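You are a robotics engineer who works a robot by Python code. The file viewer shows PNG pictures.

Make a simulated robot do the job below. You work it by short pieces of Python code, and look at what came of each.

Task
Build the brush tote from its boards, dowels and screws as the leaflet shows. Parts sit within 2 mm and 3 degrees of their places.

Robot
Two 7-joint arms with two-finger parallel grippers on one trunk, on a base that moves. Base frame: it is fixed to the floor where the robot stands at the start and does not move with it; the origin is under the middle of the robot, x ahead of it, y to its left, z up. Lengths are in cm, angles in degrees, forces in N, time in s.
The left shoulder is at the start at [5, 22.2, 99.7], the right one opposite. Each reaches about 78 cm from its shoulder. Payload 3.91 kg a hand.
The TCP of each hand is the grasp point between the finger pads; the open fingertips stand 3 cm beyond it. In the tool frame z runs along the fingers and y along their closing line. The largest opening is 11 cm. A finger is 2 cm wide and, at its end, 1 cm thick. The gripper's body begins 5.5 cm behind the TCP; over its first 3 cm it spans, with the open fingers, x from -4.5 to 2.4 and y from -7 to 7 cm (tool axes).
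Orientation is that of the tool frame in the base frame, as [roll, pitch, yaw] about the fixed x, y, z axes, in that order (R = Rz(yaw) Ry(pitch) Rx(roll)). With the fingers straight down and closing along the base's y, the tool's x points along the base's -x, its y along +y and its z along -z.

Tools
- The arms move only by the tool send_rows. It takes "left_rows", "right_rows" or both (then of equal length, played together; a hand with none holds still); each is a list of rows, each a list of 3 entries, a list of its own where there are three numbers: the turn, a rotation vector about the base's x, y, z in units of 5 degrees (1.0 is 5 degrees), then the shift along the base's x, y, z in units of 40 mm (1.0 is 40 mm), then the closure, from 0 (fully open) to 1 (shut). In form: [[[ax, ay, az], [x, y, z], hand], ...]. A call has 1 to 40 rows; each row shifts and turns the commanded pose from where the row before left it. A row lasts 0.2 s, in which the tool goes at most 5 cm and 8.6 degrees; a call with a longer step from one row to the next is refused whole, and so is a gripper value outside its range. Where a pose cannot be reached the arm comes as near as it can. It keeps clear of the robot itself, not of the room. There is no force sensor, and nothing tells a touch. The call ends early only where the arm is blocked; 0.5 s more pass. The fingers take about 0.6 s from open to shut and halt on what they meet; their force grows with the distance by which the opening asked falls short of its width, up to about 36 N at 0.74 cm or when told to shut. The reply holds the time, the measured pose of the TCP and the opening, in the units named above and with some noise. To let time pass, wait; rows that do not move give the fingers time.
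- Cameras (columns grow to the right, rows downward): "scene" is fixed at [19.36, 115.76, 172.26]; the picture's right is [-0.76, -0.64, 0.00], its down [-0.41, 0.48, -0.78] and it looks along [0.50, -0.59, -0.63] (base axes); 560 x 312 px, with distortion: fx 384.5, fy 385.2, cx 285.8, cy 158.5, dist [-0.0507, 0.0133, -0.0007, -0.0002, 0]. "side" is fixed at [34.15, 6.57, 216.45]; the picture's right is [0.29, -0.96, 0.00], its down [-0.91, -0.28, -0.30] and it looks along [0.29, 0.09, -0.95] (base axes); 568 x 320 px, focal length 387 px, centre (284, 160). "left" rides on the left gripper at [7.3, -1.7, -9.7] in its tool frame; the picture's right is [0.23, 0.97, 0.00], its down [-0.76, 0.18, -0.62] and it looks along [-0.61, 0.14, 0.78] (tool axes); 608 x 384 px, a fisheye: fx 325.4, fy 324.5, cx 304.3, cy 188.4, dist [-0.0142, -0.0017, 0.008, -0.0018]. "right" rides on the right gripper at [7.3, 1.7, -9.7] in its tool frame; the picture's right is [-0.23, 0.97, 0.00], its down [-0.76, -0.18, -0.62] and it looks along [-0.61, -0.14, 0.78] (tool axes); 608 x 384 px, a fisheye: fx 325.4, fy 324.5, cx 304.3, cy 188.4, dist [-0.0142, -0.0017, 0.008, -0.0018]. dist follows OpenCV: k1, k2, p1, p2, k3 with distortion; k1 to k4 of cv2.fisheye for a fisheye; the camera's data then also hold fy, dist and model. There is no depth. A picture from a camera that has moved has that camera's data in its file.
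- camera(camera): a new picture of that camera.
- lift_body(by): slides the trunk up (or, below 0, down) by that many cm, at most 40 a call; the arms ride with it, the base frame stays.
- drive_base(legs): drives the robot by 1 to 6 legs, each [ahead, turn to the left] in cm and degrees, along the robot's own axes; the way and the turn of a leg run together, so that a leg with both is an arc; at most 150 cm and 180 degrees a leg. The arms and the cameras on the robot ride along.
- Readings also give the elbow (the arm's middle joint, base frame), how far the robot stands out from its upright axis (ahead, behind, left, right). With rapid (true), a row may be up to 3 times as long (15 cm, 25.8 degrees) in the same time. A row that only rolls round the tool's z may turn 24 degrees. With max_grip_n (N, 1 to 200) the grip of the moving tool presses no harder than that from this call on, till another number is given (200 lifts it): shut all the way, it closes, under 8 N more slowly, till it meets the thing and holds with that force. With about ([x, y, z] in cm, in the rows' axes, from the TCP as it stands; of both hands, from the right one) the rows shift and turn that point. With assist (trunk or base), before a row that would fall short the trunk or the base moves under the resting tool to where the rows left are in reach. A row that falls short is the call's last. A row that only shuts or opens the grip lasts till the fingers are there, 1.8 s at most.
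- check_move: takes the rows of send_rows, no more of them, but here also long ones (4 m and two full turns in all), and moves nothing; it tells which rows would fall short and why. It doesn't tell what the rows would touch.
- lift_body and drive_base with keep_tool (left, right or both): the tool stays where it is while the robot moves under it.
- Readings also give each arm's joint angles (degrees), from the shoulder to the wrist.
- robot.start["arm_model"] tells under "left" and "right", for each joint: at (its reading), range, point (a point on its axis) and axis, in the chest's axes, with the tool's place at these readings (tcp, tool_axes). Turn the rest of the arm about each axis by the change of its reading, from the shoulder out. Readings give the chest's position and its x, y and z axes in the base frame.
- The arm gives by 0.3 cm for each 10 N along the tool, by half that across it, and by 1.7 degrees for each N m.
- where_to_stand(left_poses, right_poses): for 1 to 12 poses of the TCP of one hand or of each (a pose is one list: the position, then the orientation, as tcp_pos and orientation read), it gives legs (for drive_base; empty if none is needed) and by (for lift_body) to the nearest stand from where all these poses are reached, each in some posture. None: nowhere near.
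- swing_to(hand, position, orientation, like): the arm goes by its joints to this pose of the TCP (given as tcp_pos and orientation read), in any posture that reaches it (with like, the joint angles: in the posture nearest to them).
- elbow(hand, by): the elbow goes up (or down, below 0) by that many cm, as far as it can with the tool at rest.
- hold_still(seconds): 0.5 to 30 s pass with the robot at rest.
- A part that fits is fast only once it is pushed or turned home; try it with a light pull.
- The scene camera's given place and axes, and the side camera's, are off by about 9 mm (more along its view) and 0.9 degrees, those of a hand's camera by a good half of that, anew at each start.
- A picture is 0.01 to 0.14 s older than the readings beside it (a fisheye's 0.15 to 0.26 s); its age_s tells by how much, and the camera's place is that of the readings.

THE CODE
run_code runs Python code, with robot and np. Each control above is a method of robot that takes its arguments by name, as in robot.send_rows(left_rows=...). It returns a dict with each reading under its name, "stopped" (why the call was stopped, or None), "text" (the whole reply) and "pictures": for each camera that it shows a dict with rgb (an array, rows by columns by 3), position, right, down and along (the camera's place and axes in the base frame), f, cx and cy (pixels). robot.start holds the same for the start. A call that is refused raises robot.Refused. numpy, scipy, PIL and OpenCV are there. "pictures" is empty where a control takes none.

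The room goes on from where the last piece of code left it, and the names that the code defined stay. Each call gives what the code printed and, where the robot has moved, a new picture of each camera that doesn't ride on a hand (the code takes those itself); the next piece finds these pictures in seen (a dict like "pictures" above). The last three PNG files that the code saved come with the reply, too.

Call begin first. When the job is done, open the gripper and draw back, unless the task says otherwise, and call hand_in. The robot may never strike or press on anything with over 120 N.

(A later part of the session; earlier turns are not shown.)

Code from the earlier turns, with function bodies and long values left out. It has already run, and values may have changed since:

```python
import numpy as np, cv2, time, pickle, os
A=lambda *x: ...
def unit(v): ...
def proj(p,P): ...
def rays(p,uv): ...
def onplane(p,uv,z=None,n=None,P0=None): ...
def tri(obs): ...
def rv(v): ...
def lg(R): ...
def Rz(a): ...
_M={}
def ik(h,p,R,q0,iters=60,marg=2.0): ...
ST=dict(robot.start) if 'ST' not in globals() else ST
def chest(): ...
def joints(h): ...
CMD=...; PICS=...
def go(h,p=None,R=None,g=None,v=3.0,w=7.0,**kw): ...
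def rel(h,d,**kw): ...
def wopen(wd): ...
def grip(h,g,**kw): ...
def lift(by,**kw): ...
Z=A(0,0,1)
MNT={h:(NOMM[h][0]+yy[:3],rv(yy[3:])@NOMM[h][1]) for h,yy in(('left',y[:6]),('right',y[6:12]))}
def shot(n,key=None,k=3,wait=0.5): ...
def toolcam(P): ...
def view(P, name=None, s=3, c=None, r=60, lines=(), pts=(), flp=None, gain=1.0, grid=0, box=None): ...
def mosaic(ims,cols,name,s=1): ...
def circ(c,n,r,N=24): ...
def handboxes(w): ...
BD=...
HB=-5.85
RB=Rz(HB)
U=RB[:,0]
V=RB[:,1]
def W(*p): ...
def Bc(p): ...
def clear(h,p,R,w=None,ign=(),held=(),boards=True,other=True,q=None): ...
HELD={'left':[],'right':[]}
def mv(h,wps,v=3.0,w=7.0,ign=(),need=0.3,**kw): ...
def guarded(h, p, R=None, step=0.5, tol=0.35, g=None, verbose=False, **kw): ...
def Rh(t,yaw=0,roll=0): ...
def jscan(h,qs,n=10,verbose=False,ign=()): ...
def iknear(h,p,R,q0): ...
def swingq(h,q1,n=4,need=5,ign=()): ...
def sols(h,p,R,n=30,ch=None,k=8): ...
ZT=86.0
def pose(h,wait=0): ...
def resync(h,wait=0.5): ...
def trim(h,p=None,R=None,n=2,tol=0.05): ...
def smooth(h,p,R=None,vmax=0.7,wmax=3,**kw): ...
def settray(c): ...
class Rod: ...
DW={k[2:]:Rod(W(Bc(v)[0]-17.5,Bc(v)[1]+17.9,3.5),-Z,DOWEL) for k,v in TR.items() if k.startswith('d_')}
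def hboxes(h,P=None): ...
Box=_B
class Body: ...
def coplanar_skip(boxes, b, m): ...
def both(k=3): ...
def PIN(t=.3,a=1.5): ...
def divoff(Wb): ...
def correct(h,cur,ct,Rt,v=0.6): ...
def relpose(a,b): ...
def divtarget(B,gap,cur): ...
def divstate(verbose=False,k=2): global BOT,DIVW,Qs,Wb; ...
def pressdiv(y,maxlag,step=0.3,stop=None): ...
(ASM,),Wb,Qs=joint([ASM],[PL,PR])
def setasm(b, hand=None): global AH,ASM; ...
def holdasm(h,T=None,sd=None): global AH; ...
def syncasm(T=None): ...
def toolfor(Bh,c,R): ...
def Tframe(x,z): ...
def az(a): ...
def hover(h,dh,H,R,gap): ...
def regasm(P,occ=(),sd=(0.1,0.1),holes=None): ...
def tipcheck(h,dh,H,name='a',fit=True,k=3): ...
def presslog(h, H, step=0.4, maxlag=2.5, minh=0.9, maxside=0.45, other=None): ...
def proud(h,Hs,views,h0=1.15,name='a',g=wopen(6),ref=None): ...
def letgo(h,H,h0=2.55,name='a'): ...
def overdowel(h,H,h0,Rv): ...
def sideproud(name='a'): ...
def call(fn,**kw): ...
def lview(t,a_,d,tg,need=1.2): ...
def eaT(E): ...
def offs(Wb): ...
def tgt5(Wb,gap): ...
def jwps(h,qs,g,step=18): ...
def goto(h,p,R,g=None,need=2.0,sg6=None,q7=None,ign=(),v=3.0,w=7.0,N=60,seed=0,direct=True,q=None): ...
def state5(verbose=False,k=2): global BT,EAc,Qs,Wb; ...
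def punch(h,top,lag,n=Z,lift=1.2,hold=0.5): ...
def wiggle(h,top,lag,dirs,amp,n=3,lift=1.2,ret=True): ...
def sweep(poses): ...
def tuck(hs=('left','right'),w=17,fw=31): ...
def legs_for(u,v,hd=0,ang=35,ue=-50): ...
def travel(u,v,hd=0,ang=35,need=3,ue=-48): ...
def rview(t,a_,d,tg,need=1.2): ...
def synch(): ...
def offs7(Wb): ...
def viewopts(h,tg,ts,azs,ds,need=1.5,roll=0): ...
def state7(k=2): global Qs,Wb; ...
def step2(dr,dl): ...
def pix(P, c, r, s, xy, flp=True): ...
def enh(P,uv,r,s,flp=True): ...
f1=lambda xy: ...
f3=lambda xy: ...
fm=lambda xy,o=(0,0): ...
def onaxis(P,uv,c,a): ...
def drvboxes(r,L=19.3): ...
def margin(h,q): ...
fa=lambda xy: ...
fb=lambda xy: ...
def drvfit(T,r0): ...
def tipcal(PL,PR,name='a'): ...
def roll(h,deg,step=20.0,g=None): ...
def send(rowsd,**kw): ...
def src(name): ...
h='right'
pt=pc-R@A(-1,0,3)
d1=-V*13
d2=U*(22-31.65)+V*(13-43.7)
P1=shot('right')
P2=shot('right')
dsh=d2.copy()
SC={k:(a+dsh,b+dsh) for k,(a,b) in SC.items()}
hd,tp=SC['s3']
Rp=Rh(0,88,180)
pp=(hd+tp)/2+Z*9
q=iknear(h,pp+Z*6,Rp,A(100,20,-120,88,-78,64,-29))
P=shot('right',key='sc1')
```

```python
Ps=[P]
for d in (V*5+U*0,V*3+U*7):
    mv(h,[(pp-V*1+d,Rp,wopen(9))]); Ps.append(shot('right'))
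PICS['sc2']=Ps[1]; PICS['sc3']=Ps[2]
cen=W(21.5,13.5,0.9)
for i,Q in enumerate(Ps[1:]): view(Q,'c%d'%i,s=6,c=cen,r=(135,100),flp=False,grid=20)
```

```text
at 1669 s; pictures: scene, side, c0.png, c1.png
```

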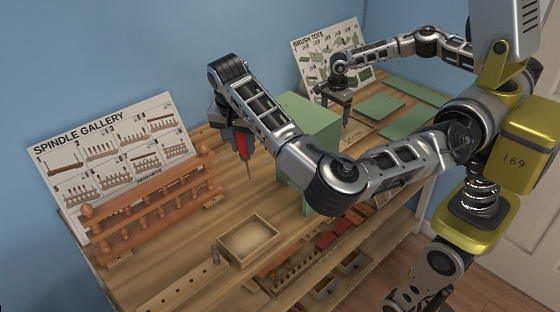

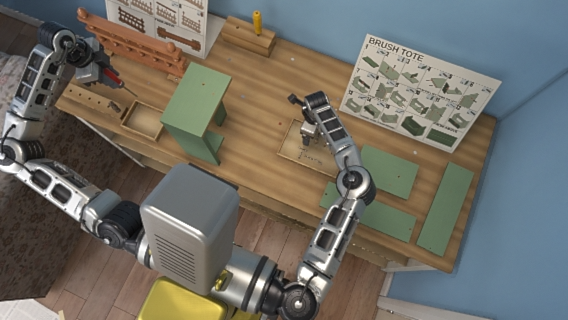

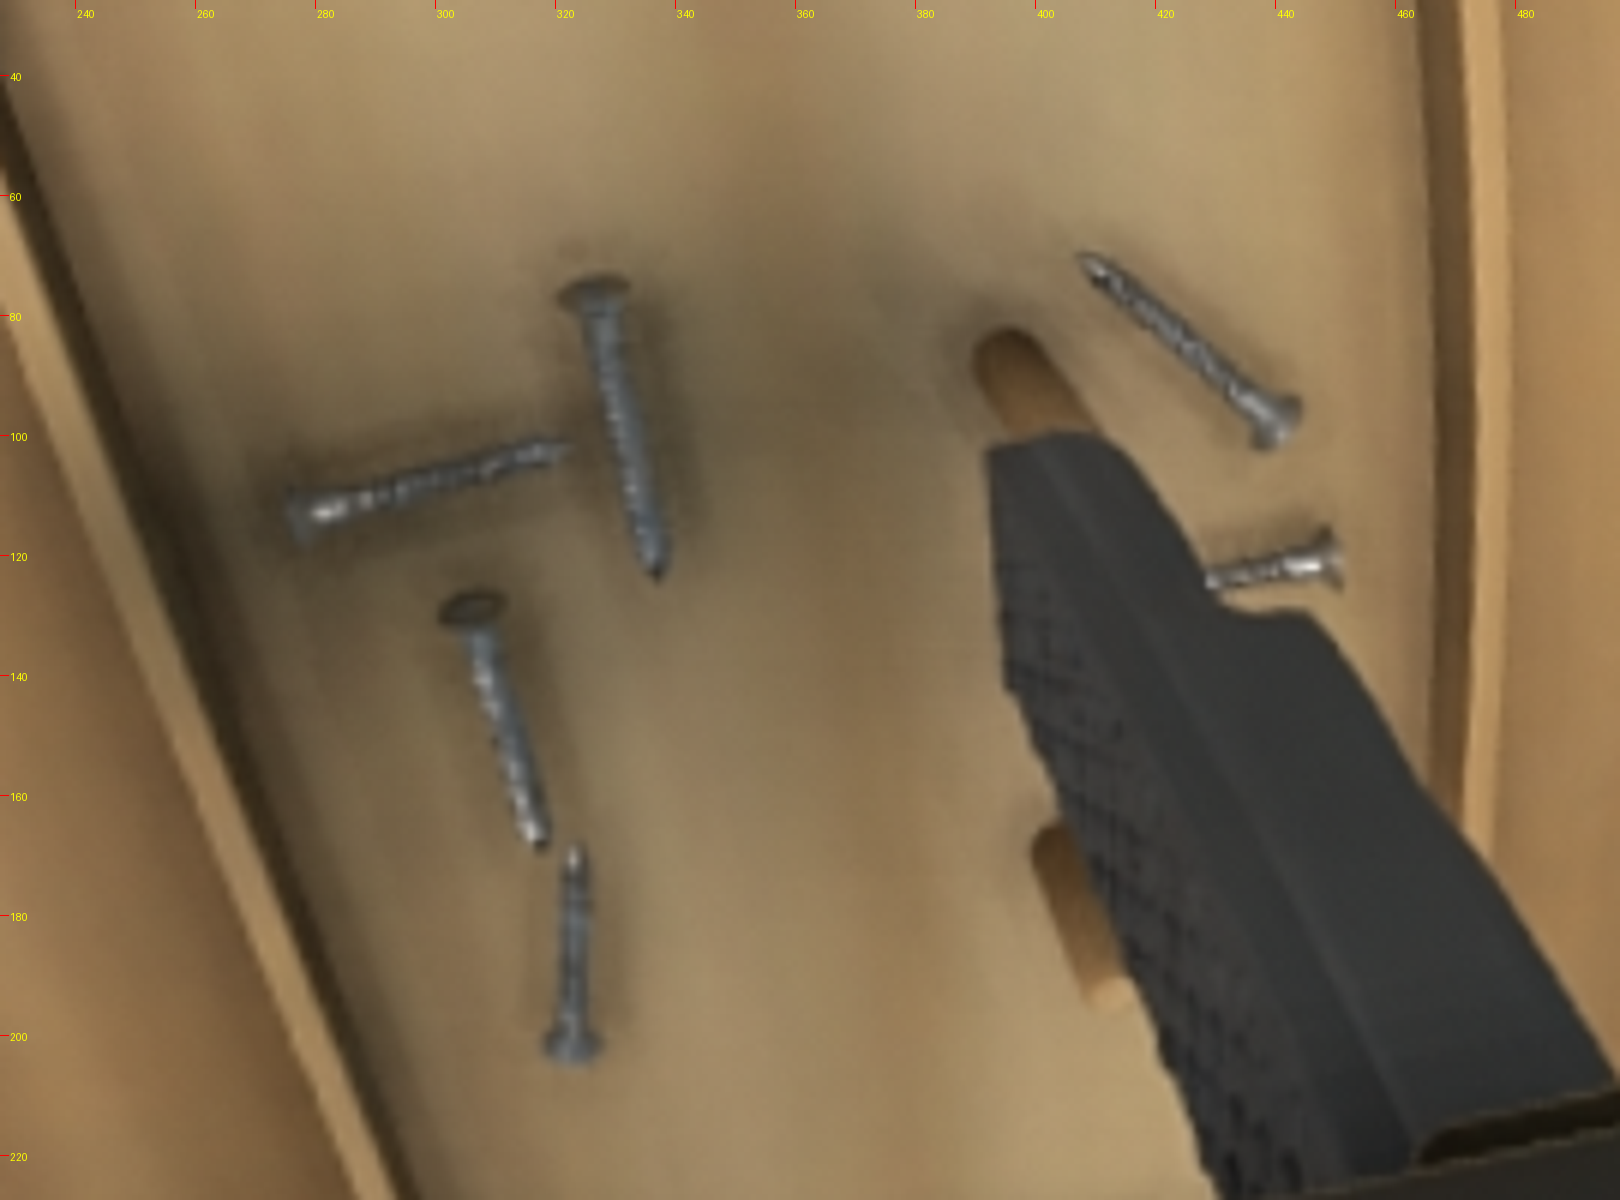

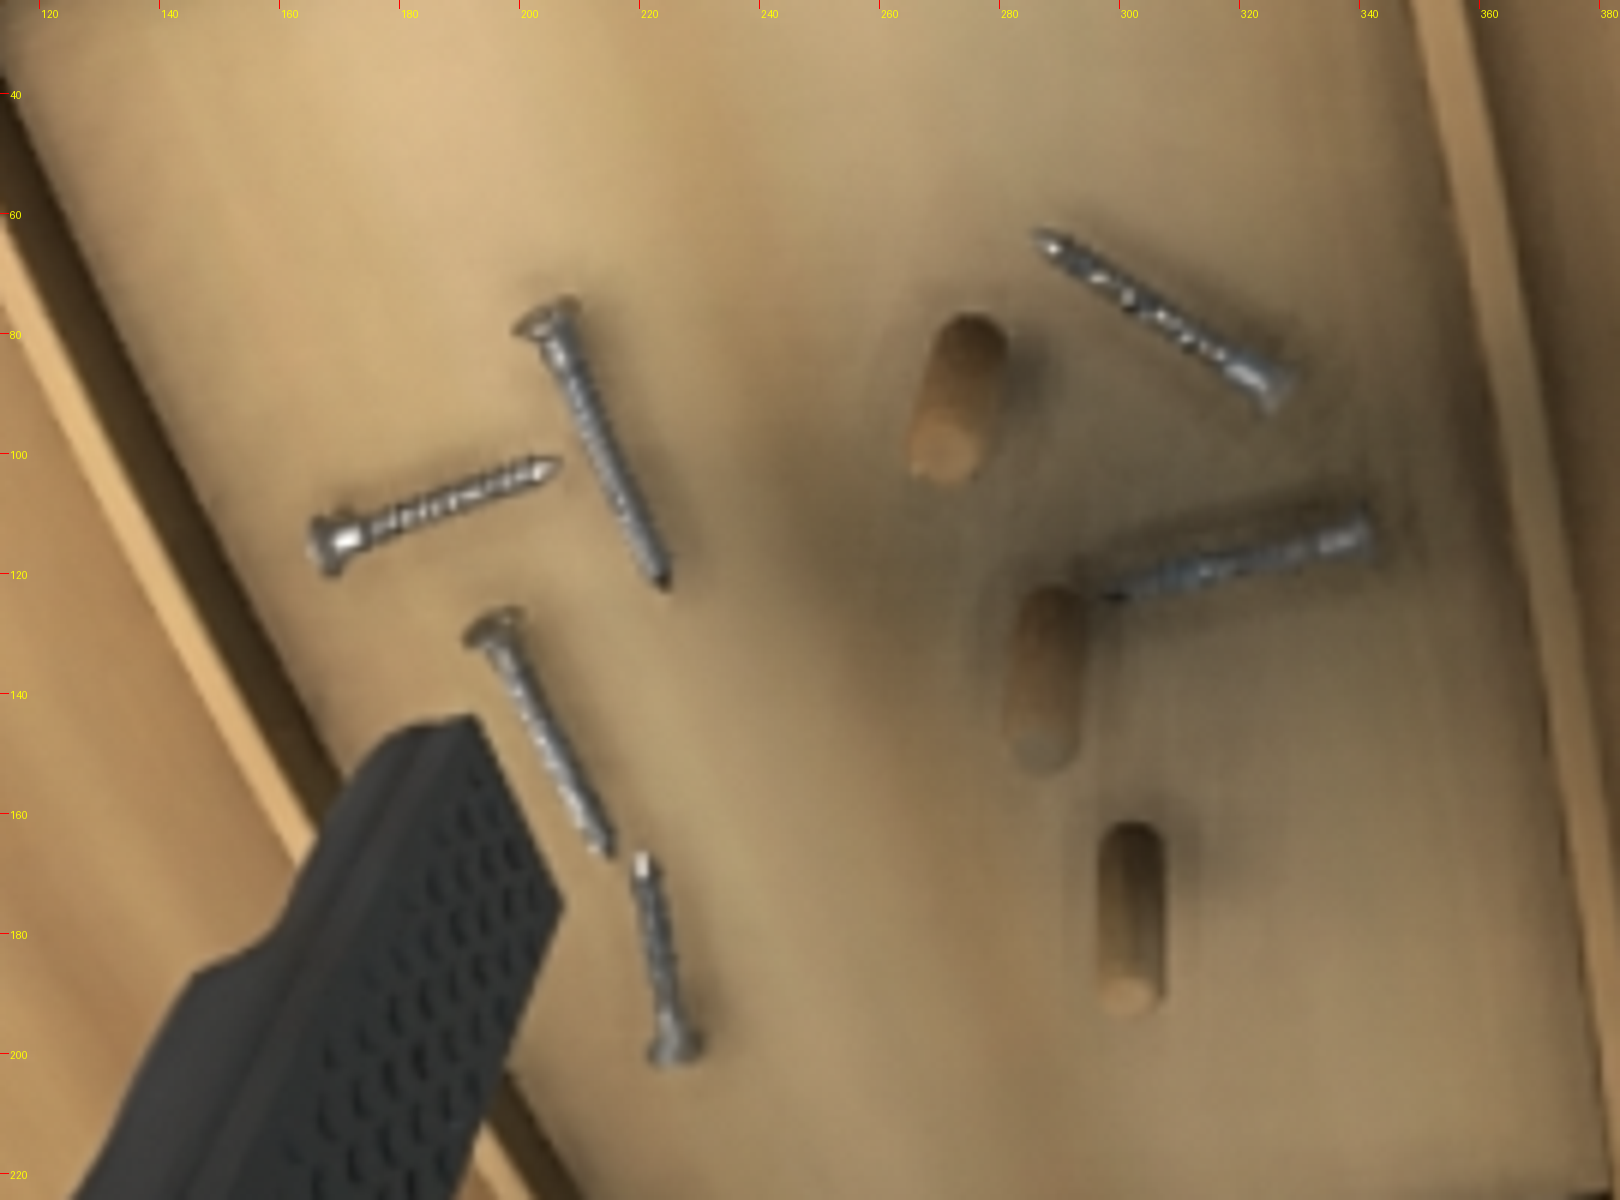

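```python
def px(Q,c,r,s,xy):
    u=proj(Q,c)[0] if len(c)==3 else A(c); rx,ry=(r,r) if np.isscalar(r) else r
    return A(int(u[0]-rx),int(u[1]-ry))+A(xy)/s-0.5
o0={'s1':(None,(955,155)),'s2':((751,117),(907,74)),'s3':((849,170),(897,318)),'s4':((917,441),(914,314)),'s5':((1301,69),None),'s6':((1338,147),(1194,169))}
o1={'s1':((594,290),(658,585)),'s2':((293,516),(575,447)),'s3':((473,609),(542,855)),'s4':((573,1052),(577,840)),'s5':((1283,428),(1076,255)),'s6':((1338,558),None)}
o2={'s1':((546,315),(667,594)),'s2':((319,547),(565,461)),'s3':((494,625),(612,860)),'s4':((676,1055),(640,848)),'s5':((1283,393),(1030,232)),'s6':((1370,530),(1098,599))}
for k in o0:
    E=[]
    for j in (0,1):
        ob=[]
        if o0[k][j]: ob.append((Ps[0],A(o0[k][j])/3-.5))
        if o1[k][j]: ob.append((Ps[1],px(Ps[1],cen,(135,100),6,o1[k][j])))
        if o2[k][j]: ob.append((Ps[2],px(Ps[2],cen,(135,100),6,o2[k][j])))
        X,e=tri(ob); Xp=np.mean([onplane(Q,uv,z=ZT+(0.88,0.58)[j])[0] for Q,uv in ob],0); E.append(Xp); print(k,j,Bc(X),e,Bc(Xp))
    print('   len',np.linalg.norm(E[0]-E[1]).round(2)); SC[k]=tuple(E)
for k,a,b in (('L2',(1178,46),(945,450)),('M3',(1203,221),(1042,750)),('R3',(1222,377),(1131,997))):
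    X,e=tri([(Ps[0],A(a)/3-.5),(Ps[2],px(Ps[2],cen,(135,100),6,b))]); print(k,Bc(X),e,Bc(DW[k].c))
```

```text
s1 0 [19.92 17.56  0.86] [0.25, 0.24] [19.92 17.56  0.88]
s1 1 [19.84 13.97  0.6 ] [0.35, 0.29, 0.12] [19.84 13.96  0.58]
   len 3.61
s2 0 [16.3  15.9   0.91] [0.71, 0.42, 0.35] [16.29 15.89  0.88]
s2 1 [19.35 15.82  0.6 ] [0.6, 0.51, 0.23] [19.35 15.81  0.58]
   len 3.08
s3 0 [17.8  14.26  0.75] [0.29, 0.25, 0.19] [17.83 14.31  0.88]
s3 1 [17.8  10.83  0.69] [0.59, 0.5, 0.1] [17.77 10.76  0.58]
   len 3.56
s4 0 [17.49  7.95  1.  ] [0.29, 0.27, 0.22] [17.46  7.86  0.88]
s4 1 [18.19 10.82  0.59] [0.58, 0.51, 0.32] [18.18 10.82  0.58]
   len 3.06
s5 0 [26.96 14.54  0.86] [0.38, 0.02, 0.35] [26.96 14.55  0.88]
s5 1 [24.9  16.81  0.54] [0.02, 0.02] [24.9  16.82  0.58]
   len 3.08
s6 0 [27.52 12.85  1.  ] [0.62, 0.24, 0.4] [27.55 12.79  0.88]
s6 1 [24.47 12.73  0.83] [0.5, 0.46] [24.47 12.62  0.58]
   len 3.09
L2 [23.98 15.81  3.42] [0.05, 0.05] [24.08 16.34  3.5 ]
M3 [23.92 12.59  3.49] [0.83, 0.74] [24.08 13.11  3.5 ]
R3 [23.94  9.33  3.42] [0.87, 0.78] [24.08  9.88  3.5 ]
at 1669 s; pictures: none, as the robot has not moved
```

```python
for k,p in (('L2',(23.98,15.81)),('M3',(23.92,12.59)),('R3',(23.94,9.33))): DW[k]=Rod(W(*p,3.5),DW[k].a,DW[k].prof)
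settray((21.9,12.45))
open('lib33.py','w').write('''
def px(Q,c,r,s,xy):
    u=proj(Q,c)[0] if len(c)==3 else A(c); rx,ry=(r,r) if np.isscalar(r) else r
    return A(int(u[0]-rx),int(u[1]-ry))+A(xy)/s-0.5
def scrlines(hd,tp,col=0):
    a=unit(tp-hd); L=np.linalg.norm(tp-hd)
    return [(circ(hd,a,0.38),col),([hd,tp],col)]
def scrpose(k,off=1.32,t=0):
    hd,tp=SC[k]; a=hd-tp; a[2]=0; a=unit(a); R=np.array([a,np.cross(-Z,a),-Z]).T
    p=hd-a*off; p[2]=ZT+0.5+2.9
    return p,R
def hoverscrew(h,k,name,dz=1.2,wd=2.6,**kw):
    p,R=scrpose(k,**kw); mv(h,[(p+Z*5,R,wopen(wd)),(p+Z*dz,R,None)],ign=('tray','dowels'),v=2); trim(h,p+Z*dz,R,n=1)
    P=shot(h); hd,tp=SC[k]; c=(hd+tp)/2
    mosaic([view(P,None,8,c=c,r=55,flp=False,gain=1.4,grid=10),view(P,None,8,c=c,r=55,flp=False,gain=1.4,lines=scrlines(hd,tp))],2,name); return P
''')
exec(open('lib33.py').read())
P=hoverscrew(h,'s3','c2'); print(joints(h).round(0))
```

```text
near: fing/table 1.7@1
[  91.   19. -121.   80.  -83.   60.  -30.]
at 1672 s; pictures: scene, side, c2.png
```

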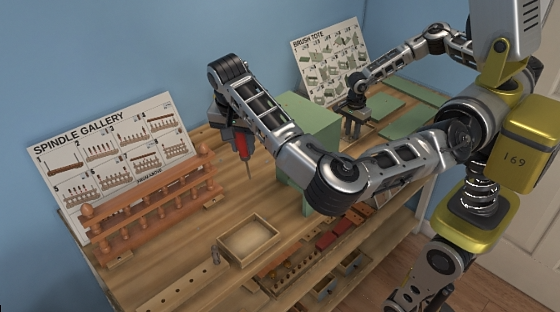

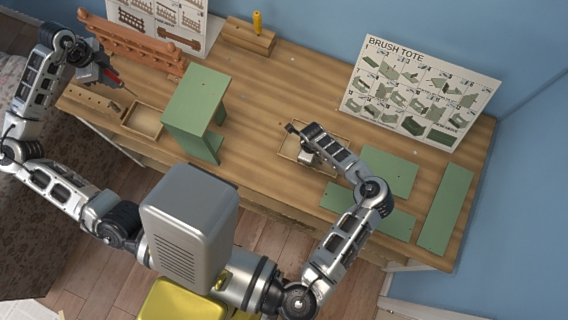

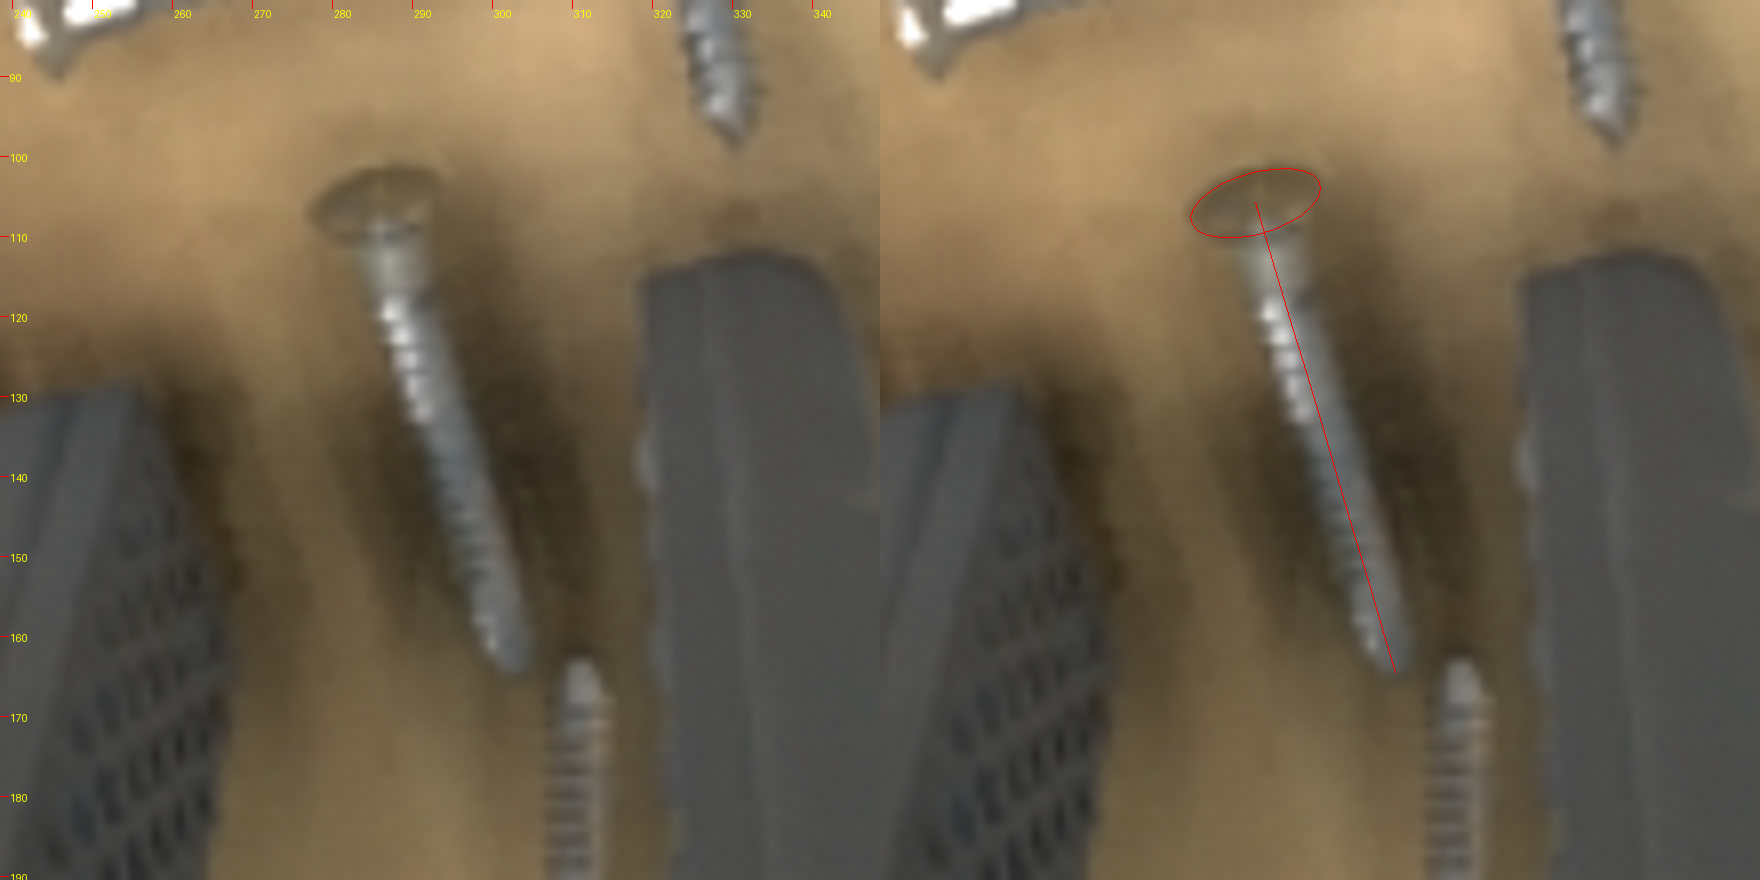

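```python
p,R=scrpose('s3')
grip(h,wopen(1.1)); go(h,p+Z*0.3,R,v=0.5); resync(h); go(h,p+Z*0.3,R,v=0.5)
ok=guarded(h,p-Z*0.3,R,step=0.1,tol=0.12,verbose=True)
T=pose(h,0.5); print(ok,Bc(T[0]),Bc(CMD[h][0]),Bc(p),lg(T[1]@R.T))
P=shot(h,wait=0); hd,tp=SC['s3']; c=(hd+tp)/2
mosaic([view(P,None,8,c=c,r=55,flp=False,gain=1.6,grid=10),view(P,None,8,c=c,r=55,flp=False,gain=1.6,lines=scrlines(hd,tp))],2,'c3')
```

```text
contact: step 3/6 lag [0.0, 0.1, 0.2]
False [17.77 12.99  3.61] [17.81 12.99  3.4 ] [17.81 12.99  3.4 ] [ 0.04 -0.   -0.08]
at 1677 s; pictures: scene, side, c3.png
```

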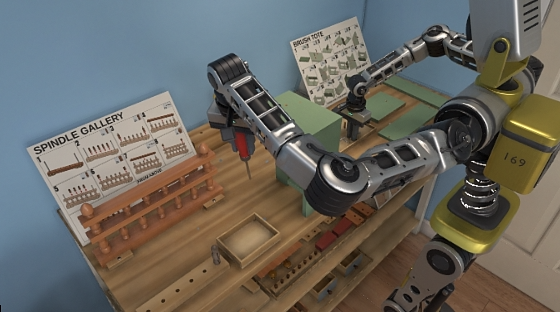

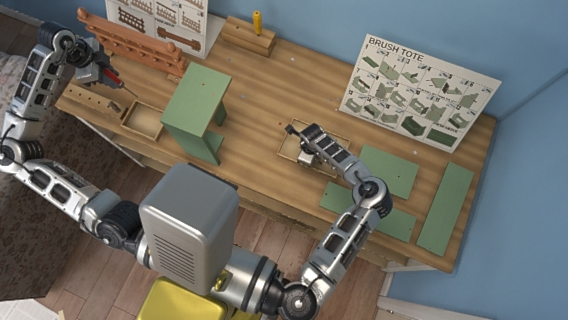

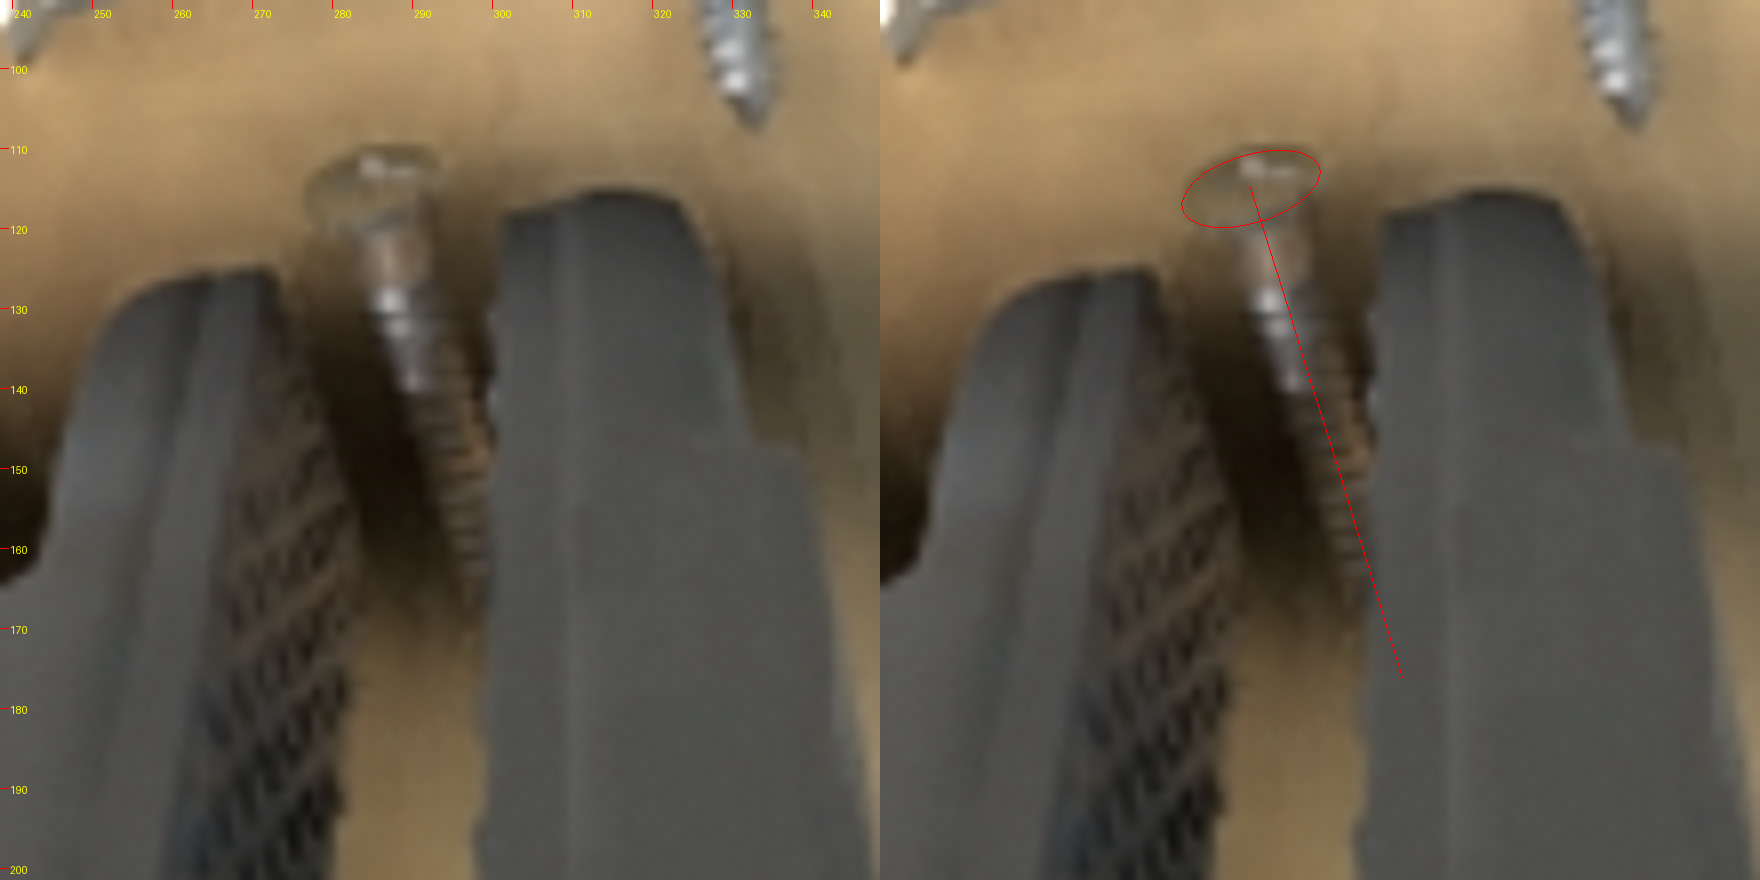

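```python
pg=p.copy(); pg[2]=T[0][2]+0.02; go(h,pg,R,v=0.5)
grip(h,wopen(0.7)); grip(h,1.0,max_grip_n=20); T=pose(h,0.5); print(ST['right_grip_width'],Bc(T[0]))
P1=shot(h,wait=0)
SI=[T[1].T@(x-T[0]) for x in SC['s3']]; print(SI)
rel(h,Z*2.0,v=0.7); P2=shot(h); print(ST['right_grip_width'])
def inh(P): return [P['tool'][0]+P['tool'][1]@x for x in SI]
mosaic([view(Q,None,8,c=inh(Q)[0],r=55,flp=False,gain=1.6,lines=scrlines(*inh(Q))[:1]) for Q in (P1,P2)],2,'c4')
```

```text
0.28 [17.78 13.    3.64]
[array([1.31, 0.03, 2.76]), array([-2.24,  0.03,  3.06])]
0.28
at 1681 s; pictures: scene, side, c4.png
```

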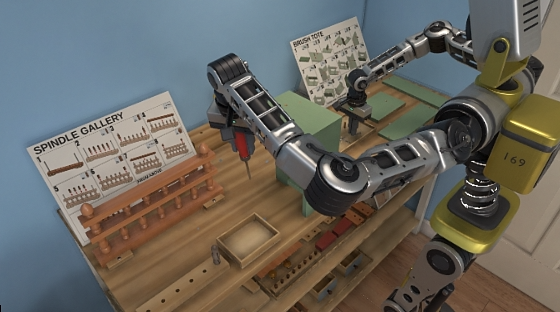

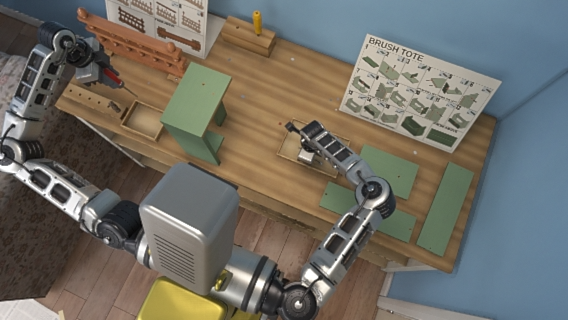

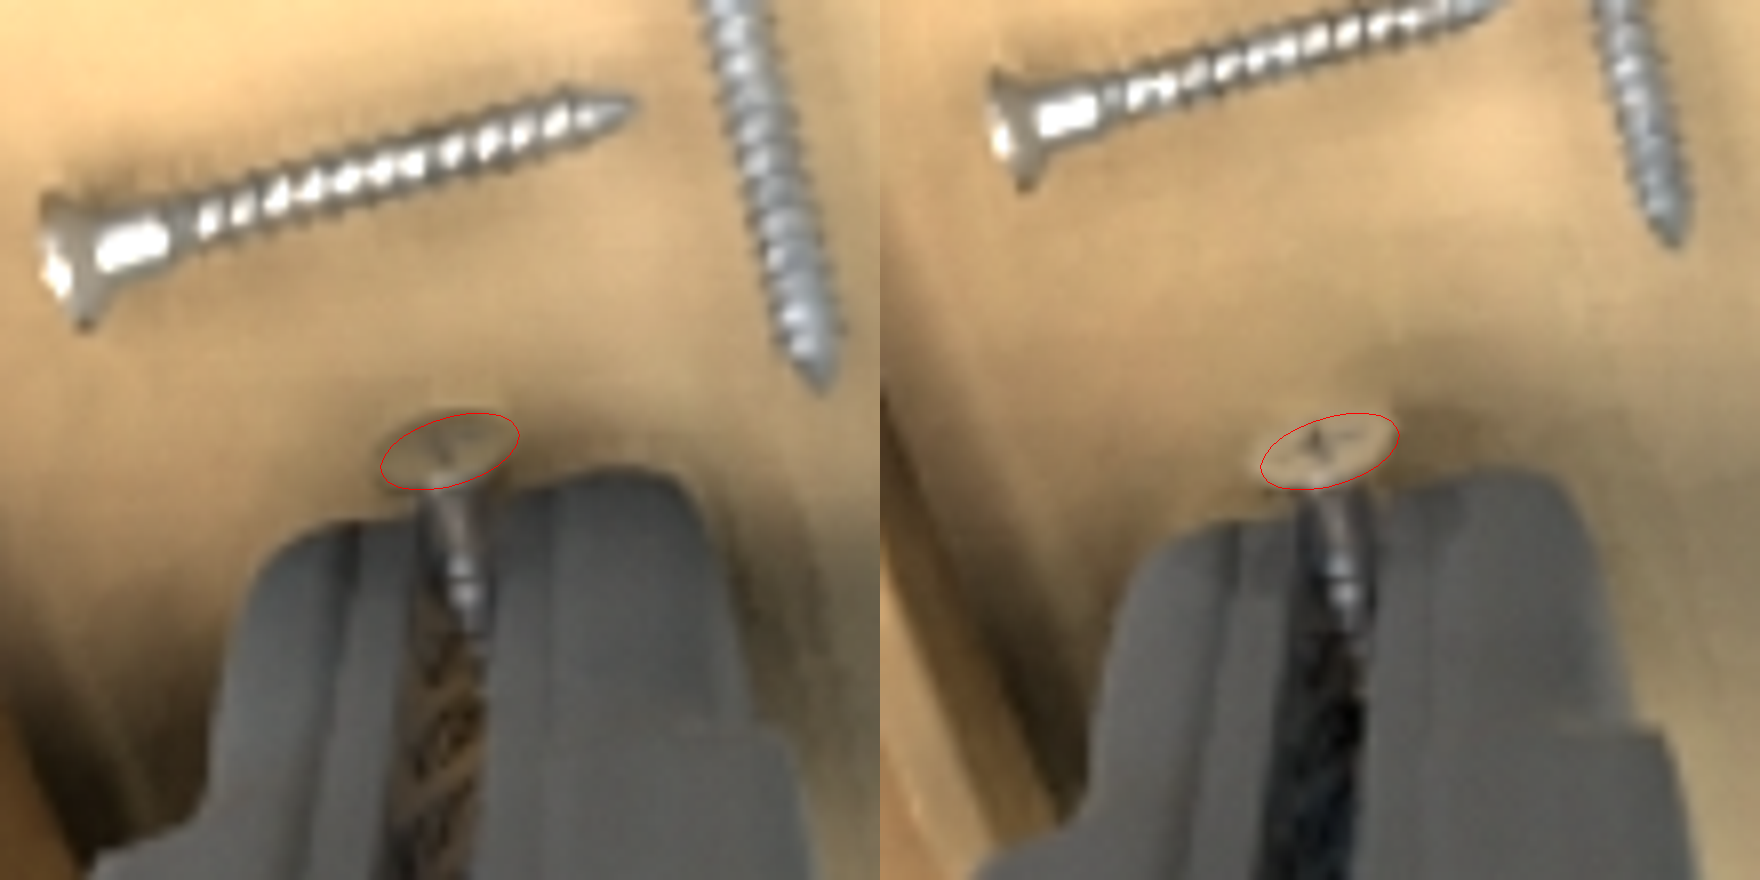

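```python
SI=[A(1.33,0,2.76),A(-2.22,0,3.04)]
HS=ASM.pt((-15.6,0,14.0)); print(Bc(HS),ASM.R[:,0]@RB)
def inspose(H,yaw,gap,n=Z):
    a=unit(SI[1]-SI[0]); t=90-np.degrees(np.arctan2(a[2],-a[0])); R=Rh(t,yaw,180); R=rv(np.degrees(np.cross(R@a,-n)))@R
    return H+n*gap-R@SI[1],R
pi_,Ri=inspose(HS,90,-0.8); L=sols(h,pi_,Ri,k=4)
print(sorted([(round(float(v),1),k) for k,v in clear(h,pi_,Ri,0.4).items()])[:4])
print('left',joints('left').round(0),Bc(CMD['left'][0]))
for hh in (31.5,29.6):
    print(hh); L=sols('left',A(HS[0],HS[1],ZT+hh+13.9),Rh(0,0,0),k=5)
print(_M['left']['rng'].T)
```

```text
[17.75 47.09 29.6 ] [-0.  0. -1.]
   27 [ 87.   4. -96.  69.   3.  24. -97.] [ 4.  0. 36.]
   26 [  90.    4. -101.   69.   16.   25. -105.] [ 4.  0. 38.]
   26 [ 76.   4. -78.  69. -36.  27. -71.] [ 3.  0. 31.]
   26 [  91.    4. -102.   69.   19.   25. -107.] [ 4.  0. 38.]
[(0.4, ('fing', 'endA')), (2.0, ('body', 'endA')), (2.0, ('fing', 'handle')), (7.7, ('body', 'bottom'))]
left [ 140.   80. -120.   86.  -73.  103.  127.] [ 8.13 70.07 34.09]
31.5
   14 [ 143.   28. -133.   67.  -45.   99. -156.] [-9. 57. 59.]
   9 [ 134.   33. -115.   67.  -57.  106. -150.] [-7. 59. 56.]
   8 [ 133.   33. -112.   67.  -59.  107. -149.] [-7. 60. 55.]
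   6 [ 130.   34. -107.   67.  -62.  109. -148.] [-6. 60. 54.]
   4 [ 146.  -19.  142.   67. -147.  -93.  -25.] [-9. 36. 61.]
29.6
   17 [ 140.   31. -128.   71.  -49.   98. -153.] [-8. 59. 57.]
   16 [ 139.   32. -126.   71.  -51.   99. -152.] [-8. 59. 57.]
   12 [ 134.   34. -118.   71.  -56.  102. -149.] [-7. 60. 55.]
   12 [ 133.   35. -116.   71.  -58.  103. -149.] [-7. 60. 55.]
   6 [ 126.   37. -102.   71.  -66.  109. -146.] [-6. 61. 53.]
[[ -66.  -23. -147.    2. -164. -115. -172.]
 [ 170.  147.  147.  144.  164.  115.  172.]]
at 1681 s; pictures: none, as the robot has not moved
```

```python
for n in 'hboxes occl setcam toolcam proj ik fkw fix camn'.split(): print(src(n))
print(MNT, HELD['left'])
```

```text
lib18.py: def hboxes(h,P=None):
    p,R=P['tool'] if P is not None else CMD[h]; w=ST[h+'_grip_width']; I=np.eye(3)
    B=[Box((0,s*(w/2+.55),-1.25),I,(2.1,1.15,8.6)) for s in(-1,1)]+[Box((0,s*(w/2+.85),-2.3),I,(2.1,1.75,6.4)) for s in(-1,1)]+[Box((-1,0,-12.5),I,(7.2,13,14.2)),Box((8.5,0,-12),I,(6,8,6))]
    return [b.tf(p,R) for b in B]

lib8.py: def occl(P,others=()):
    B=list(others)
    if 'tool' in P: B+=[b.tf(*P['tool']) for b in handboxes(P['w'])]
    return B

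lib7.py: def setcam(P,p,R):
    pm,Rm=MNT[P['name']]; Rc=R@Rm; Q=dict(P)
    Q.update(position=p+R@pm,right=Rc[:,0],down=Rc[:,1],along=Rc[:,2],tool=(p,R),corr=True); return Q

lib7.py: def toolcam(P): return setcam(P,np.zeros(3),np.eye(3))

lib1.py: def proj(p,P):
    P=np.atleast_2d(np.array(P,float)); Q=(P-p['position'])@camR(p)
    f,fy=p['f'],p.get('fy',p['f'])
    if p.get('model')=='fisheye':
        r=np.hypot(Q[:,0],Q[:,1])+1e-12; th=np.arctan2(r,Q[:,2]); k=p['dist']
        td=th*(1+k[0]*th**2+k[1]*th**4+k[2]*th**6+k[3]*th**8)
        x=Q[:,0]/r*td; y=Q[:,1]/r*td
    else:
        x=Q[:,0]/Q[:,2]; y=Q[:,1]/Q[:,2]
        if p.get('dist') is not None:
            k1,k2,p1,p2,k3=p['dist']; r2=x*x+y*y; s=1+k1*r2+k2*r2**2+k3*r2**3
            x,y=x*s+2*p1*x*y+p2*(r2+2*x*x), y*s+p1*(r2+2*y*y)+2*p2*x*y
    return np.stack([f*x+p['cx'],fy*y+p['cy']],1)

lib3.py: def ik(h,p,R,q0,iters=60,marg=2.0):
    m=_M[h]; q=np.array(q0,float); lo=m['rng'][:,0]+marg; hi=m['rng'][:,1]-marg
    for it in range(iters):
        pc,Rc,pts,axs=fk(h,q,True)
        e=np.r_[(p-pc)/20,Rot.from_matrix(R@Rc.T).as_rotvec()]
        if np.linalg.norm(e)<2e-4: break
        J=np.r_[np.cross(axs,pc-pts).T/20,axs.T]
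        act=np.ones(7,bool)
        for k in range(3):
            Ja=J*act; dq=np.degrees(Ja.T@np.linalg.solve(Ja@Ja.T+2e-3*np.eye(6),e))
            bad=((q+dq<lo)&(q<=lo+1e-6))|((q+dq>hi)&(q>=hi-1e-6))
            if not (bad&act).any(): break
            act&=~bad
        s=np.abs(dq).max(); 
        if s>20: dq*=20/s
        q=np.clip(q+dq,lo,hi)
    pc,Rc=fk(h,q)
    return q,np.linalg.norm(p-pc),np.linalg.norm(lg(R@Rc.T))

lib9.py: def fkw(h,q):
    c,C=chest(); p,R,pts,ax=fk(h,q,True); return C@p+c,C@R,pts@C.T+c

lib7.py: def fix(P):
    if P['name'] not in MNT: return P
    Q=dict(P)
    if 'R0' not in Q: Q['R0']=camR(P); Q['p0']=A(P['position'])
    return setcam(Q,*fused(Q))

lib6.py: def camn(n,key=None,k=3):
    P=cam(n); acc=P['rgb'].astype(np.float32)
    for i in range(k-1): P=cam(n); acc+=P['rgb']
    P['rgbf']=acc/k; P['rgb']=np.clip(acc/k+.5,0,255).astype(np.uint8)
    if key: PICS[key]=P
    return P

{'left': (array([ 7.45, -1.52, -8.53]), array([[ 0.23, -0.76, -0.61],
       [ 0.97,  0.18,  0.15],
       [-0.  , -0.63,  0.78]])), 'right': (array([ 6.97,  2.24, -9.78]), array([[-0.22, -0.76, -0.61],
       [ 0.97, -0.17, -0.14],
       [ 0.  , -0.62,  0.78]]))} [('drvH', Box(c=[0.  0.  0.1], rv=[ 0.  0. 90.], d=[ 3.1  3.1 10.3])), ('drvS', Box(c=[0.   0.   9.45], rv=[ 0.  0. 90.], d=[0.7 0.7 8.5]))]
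at 1681 s; pictures: none, as the robot has not moved
```

```python
s_=src('clear').split(': ',1)[1].replace("    out={}\n","        for n,b in HELD[o]: obs['o:'+n]=b.tf(po,Ro)\n    out={}\n",1)
open('lib34.py','w').write(s_+'''
def findview(h,tg,azr,elr,dr,need=3.0,N=1500,seed=0,top=4,ign=(),wq=0.03,pts=(),sg6=None):
    rs=np.random.RandomState(seed); P0=toolcam(PICS['cam_'+h]); pm,Rm=MNT[h]; c,C=chest(); q0=joints(h); m=_M[h]; o='left' if h=='right' else 'right'; out=[]
    own=handboxes(ST[h+'_grip_width'])+[b for n,b in HELD[h]]+[Box((-1,0,-12.5),np.eye(3),(7.6,13,14.6))]
    env=list(BD.values())+hboxes(o)[:5]+[b.tf(*CMD[o]) for n,b in HELD[o]]; X=np.array([tg]+list(pts)); cand=[]
    for i in range(N):
        a_,e_,d_=rs.uniform(*azr),rs.uniform(*elr),rs.uniform(*dr); dirn=Rz(HB+a_)@A(np.cos(np.radians(e_)),0,-np.sin(np.radians(e_))); cp=tg-dirn*d_
        if any(b.hit(cp,X,0.05).any() for b in env): continue
        dt=rays(P0,A(rs.uniform(110,500),rs.uniform(45,230)))[0]
        xt=unit(A(1,0,0)-dt*dt[0]); Rt=np.array([xt,np.cross(dt,xt),dt]).T; up=unit(Z-dirn*dirn[2]); R=np.array([up,np.cross(dirn,up),dirn]).T@Rz(rs.uniform(-180,180))@Rt.T; p=cp-R@pm
        Xl=(np.concatenate([X+s*1.2*e for e in (U,V,Z) for s in(-1,1)])-p)@R
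        if any(b.hit(pm,Xl).any() for b in own): continue
        cand.append((d_+0.03*np.linalg.norm(lg(R@CMD[h][1].T)),p,R,(a_,e_,d_)))
    cand.sort(key=lambda t:t[0])
    for c_,p,R,info in cand:
        q,ep,er=ik(h,C.T@(p-c),C.T@R,q0,iters=40)
        mg=np.min(np.minimum(q-m['rng'][:,0],m['rng'][:,1]-q))
        if ep>0.1 or er>0.3 or mg<10 or q[1]>92 or (sg6 and np.sign(q[5])!=sg6): continue
        cl=min(list(clear(h,p,R,None,ign,HELD[h],q=q).values())+[99])
        if cl<need: continue
        out.append((info[2]+wq*np.abs(q-q0).sum(),p,R,q,info,cl))
        if len(out)>=12: break
    out.sort(key=lambda t:t[0])
    for x in out[:top]: print('  cost %.1f'%x[0],Bc(x[1]).round(1),'z',(x[2][:,2]@RB).round(2),'q',x[3].round(0),'az,el,d',A(x[4]).round(0),'cl %.1f'%x[5])
    return out
def inspose(H,yaw,gap,n=Z):
    a=unit(SI[1]-SI[0]); t=90-np.degrees(np.arctan2(a[2],-a[0])); R=Rh(t,yaw,180); R=rv(np.degrees(np.cross(R@a,-n)))@R
    return H+n*gap-R@SI[1],R
def inh(P): return [P['tool'][0]+P['tool'][1]@x for x in SI]
''')
exec(open('lib34.py').read())
PICS['cam_right']=P2; PICS['cam_left']=shot('left',k=1,wait=0)
ph,Ri=inspose(HS,90,1.0)
mv(h,[(CMD[h][0]+Z*14,CMD[h][1],None),(ph-V*16+Z*2,Ri,None),(ph+Z*1.5,Ri,None)],ign=('tray','dowels'),v=2.5,w=6); print(joints(h).round(0),ST['right_grip_width'])
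vs=findview('left',HS+Z*0.8,(-60,-10),(20,50),(14,26),pts=[HS+Z*0.1])
```

```text
[ 78.   4. -76.  71. -42.  28. -63.] 0.28
  cost 25.2 [17.  54.9 42. ] z [ 0.7  -0.18 -0.69] q [ 142.   74. -115.  110.  -86.   65.  160.] az,el,d [-55.  36.  22.] cl 4.3
  cost 25.2 [15.6 50.1 43.8] z [ 0.84 -0.26 -0.47] q [ 142.   79. -114.  123.  -98.   53.  130.] az,el,d [-57.  46.  22.] cl 4.6
  cost 25.6 [16.2 53.4 42.1] z [ 0.7  -0.07 -0.71] q [ 143.   70. -116.  114.  -91.   70.  161.] az,el,d [-50.  40.  22.] cl 3.5
  cost 25.8 [14.2 54.6 41.4] z [ 0.75 -0.33 -0.57] q [ 142.   86. -115.  118.  -83.   58.  144.] az,el,d [-54.  29.  22.] cl 3.8
at 1687 s; pictures: scene, side
```

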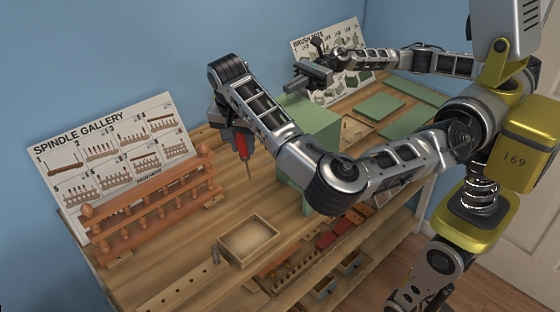

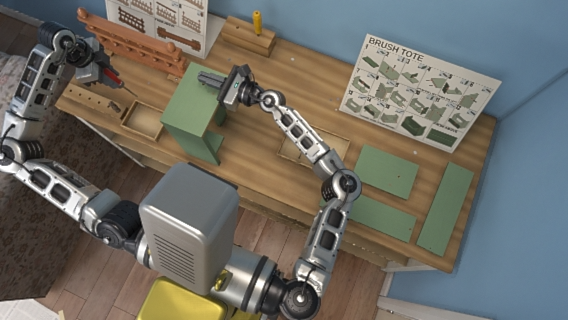

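```python
vs=findview('left',HS+Z*0.8,(-60,-15),(15,36),(14,25),pts=[HS+Z*0.1],need=5,N=5000)
x=vs[0]; print(jscan('left',[x[3]]))
goto('left',x[1],x[2],need=4,v=2.5); print(joints('left').round(0))
go(h,ph,Ri,v=1); trim(h,ph,Ri,n=1)
PL,PR=both()
Sw=inh(PR)
mosaic([view(PL,None,10,c=HS+Z*1.8,r=45,flp=PL['down'][2]>0,gain=1.1),view(PL,None,10,c=HS+Z*1.8,r=45,flp=PL['down'][2]>0,gain=1.1,lines=scrlines(*Sw)+[(circ(HS,Z,0.42),1)])],2,'c5')
view(PR,'c6',s=2,flp=False,lines=scrlines(*Sw)[:1]+[(circ(HS,Z,0.42),1)])
```

```text
cost 26.4 [16.8 56.  39.7] z [ 0.89 -0.03 -0.46] q [ 139.   83. -119.  126. -118.   56.  150.] az,el,d [-59.  30.  22.] cl 6.1
  cost 26.8 [15.3 53.9 42.1] z [ 0.92 -0.13 -0.37] q [ 142.   87. -118.  129. -116.   51.  150.] az,el,d [-55.  33.  22.] cl 5.6
  cost 27.4 [ 9.1 53.3 41.2] z [-0.22 -0.98 -0.05] q [ 117.   71. -119.   78.    6.   98.  148.] az,el,d [-50.  22.  23.] cl 5.5
  cost 27.4 [14.9 56.  39.5] z [ 0.1  -0.95  0.3 ] q [ 103.   72. -116.   75.   26.   87.  160.] az,el,d [-55.  20.  21.] cl 5.4
(np.float64(6.1), ('held:drvS', 'endA'))
[ 134.   84. -114.  126. -118.   57.  150.]
at 1692 s; pictures: scene, side, c5.png, c6.png
```

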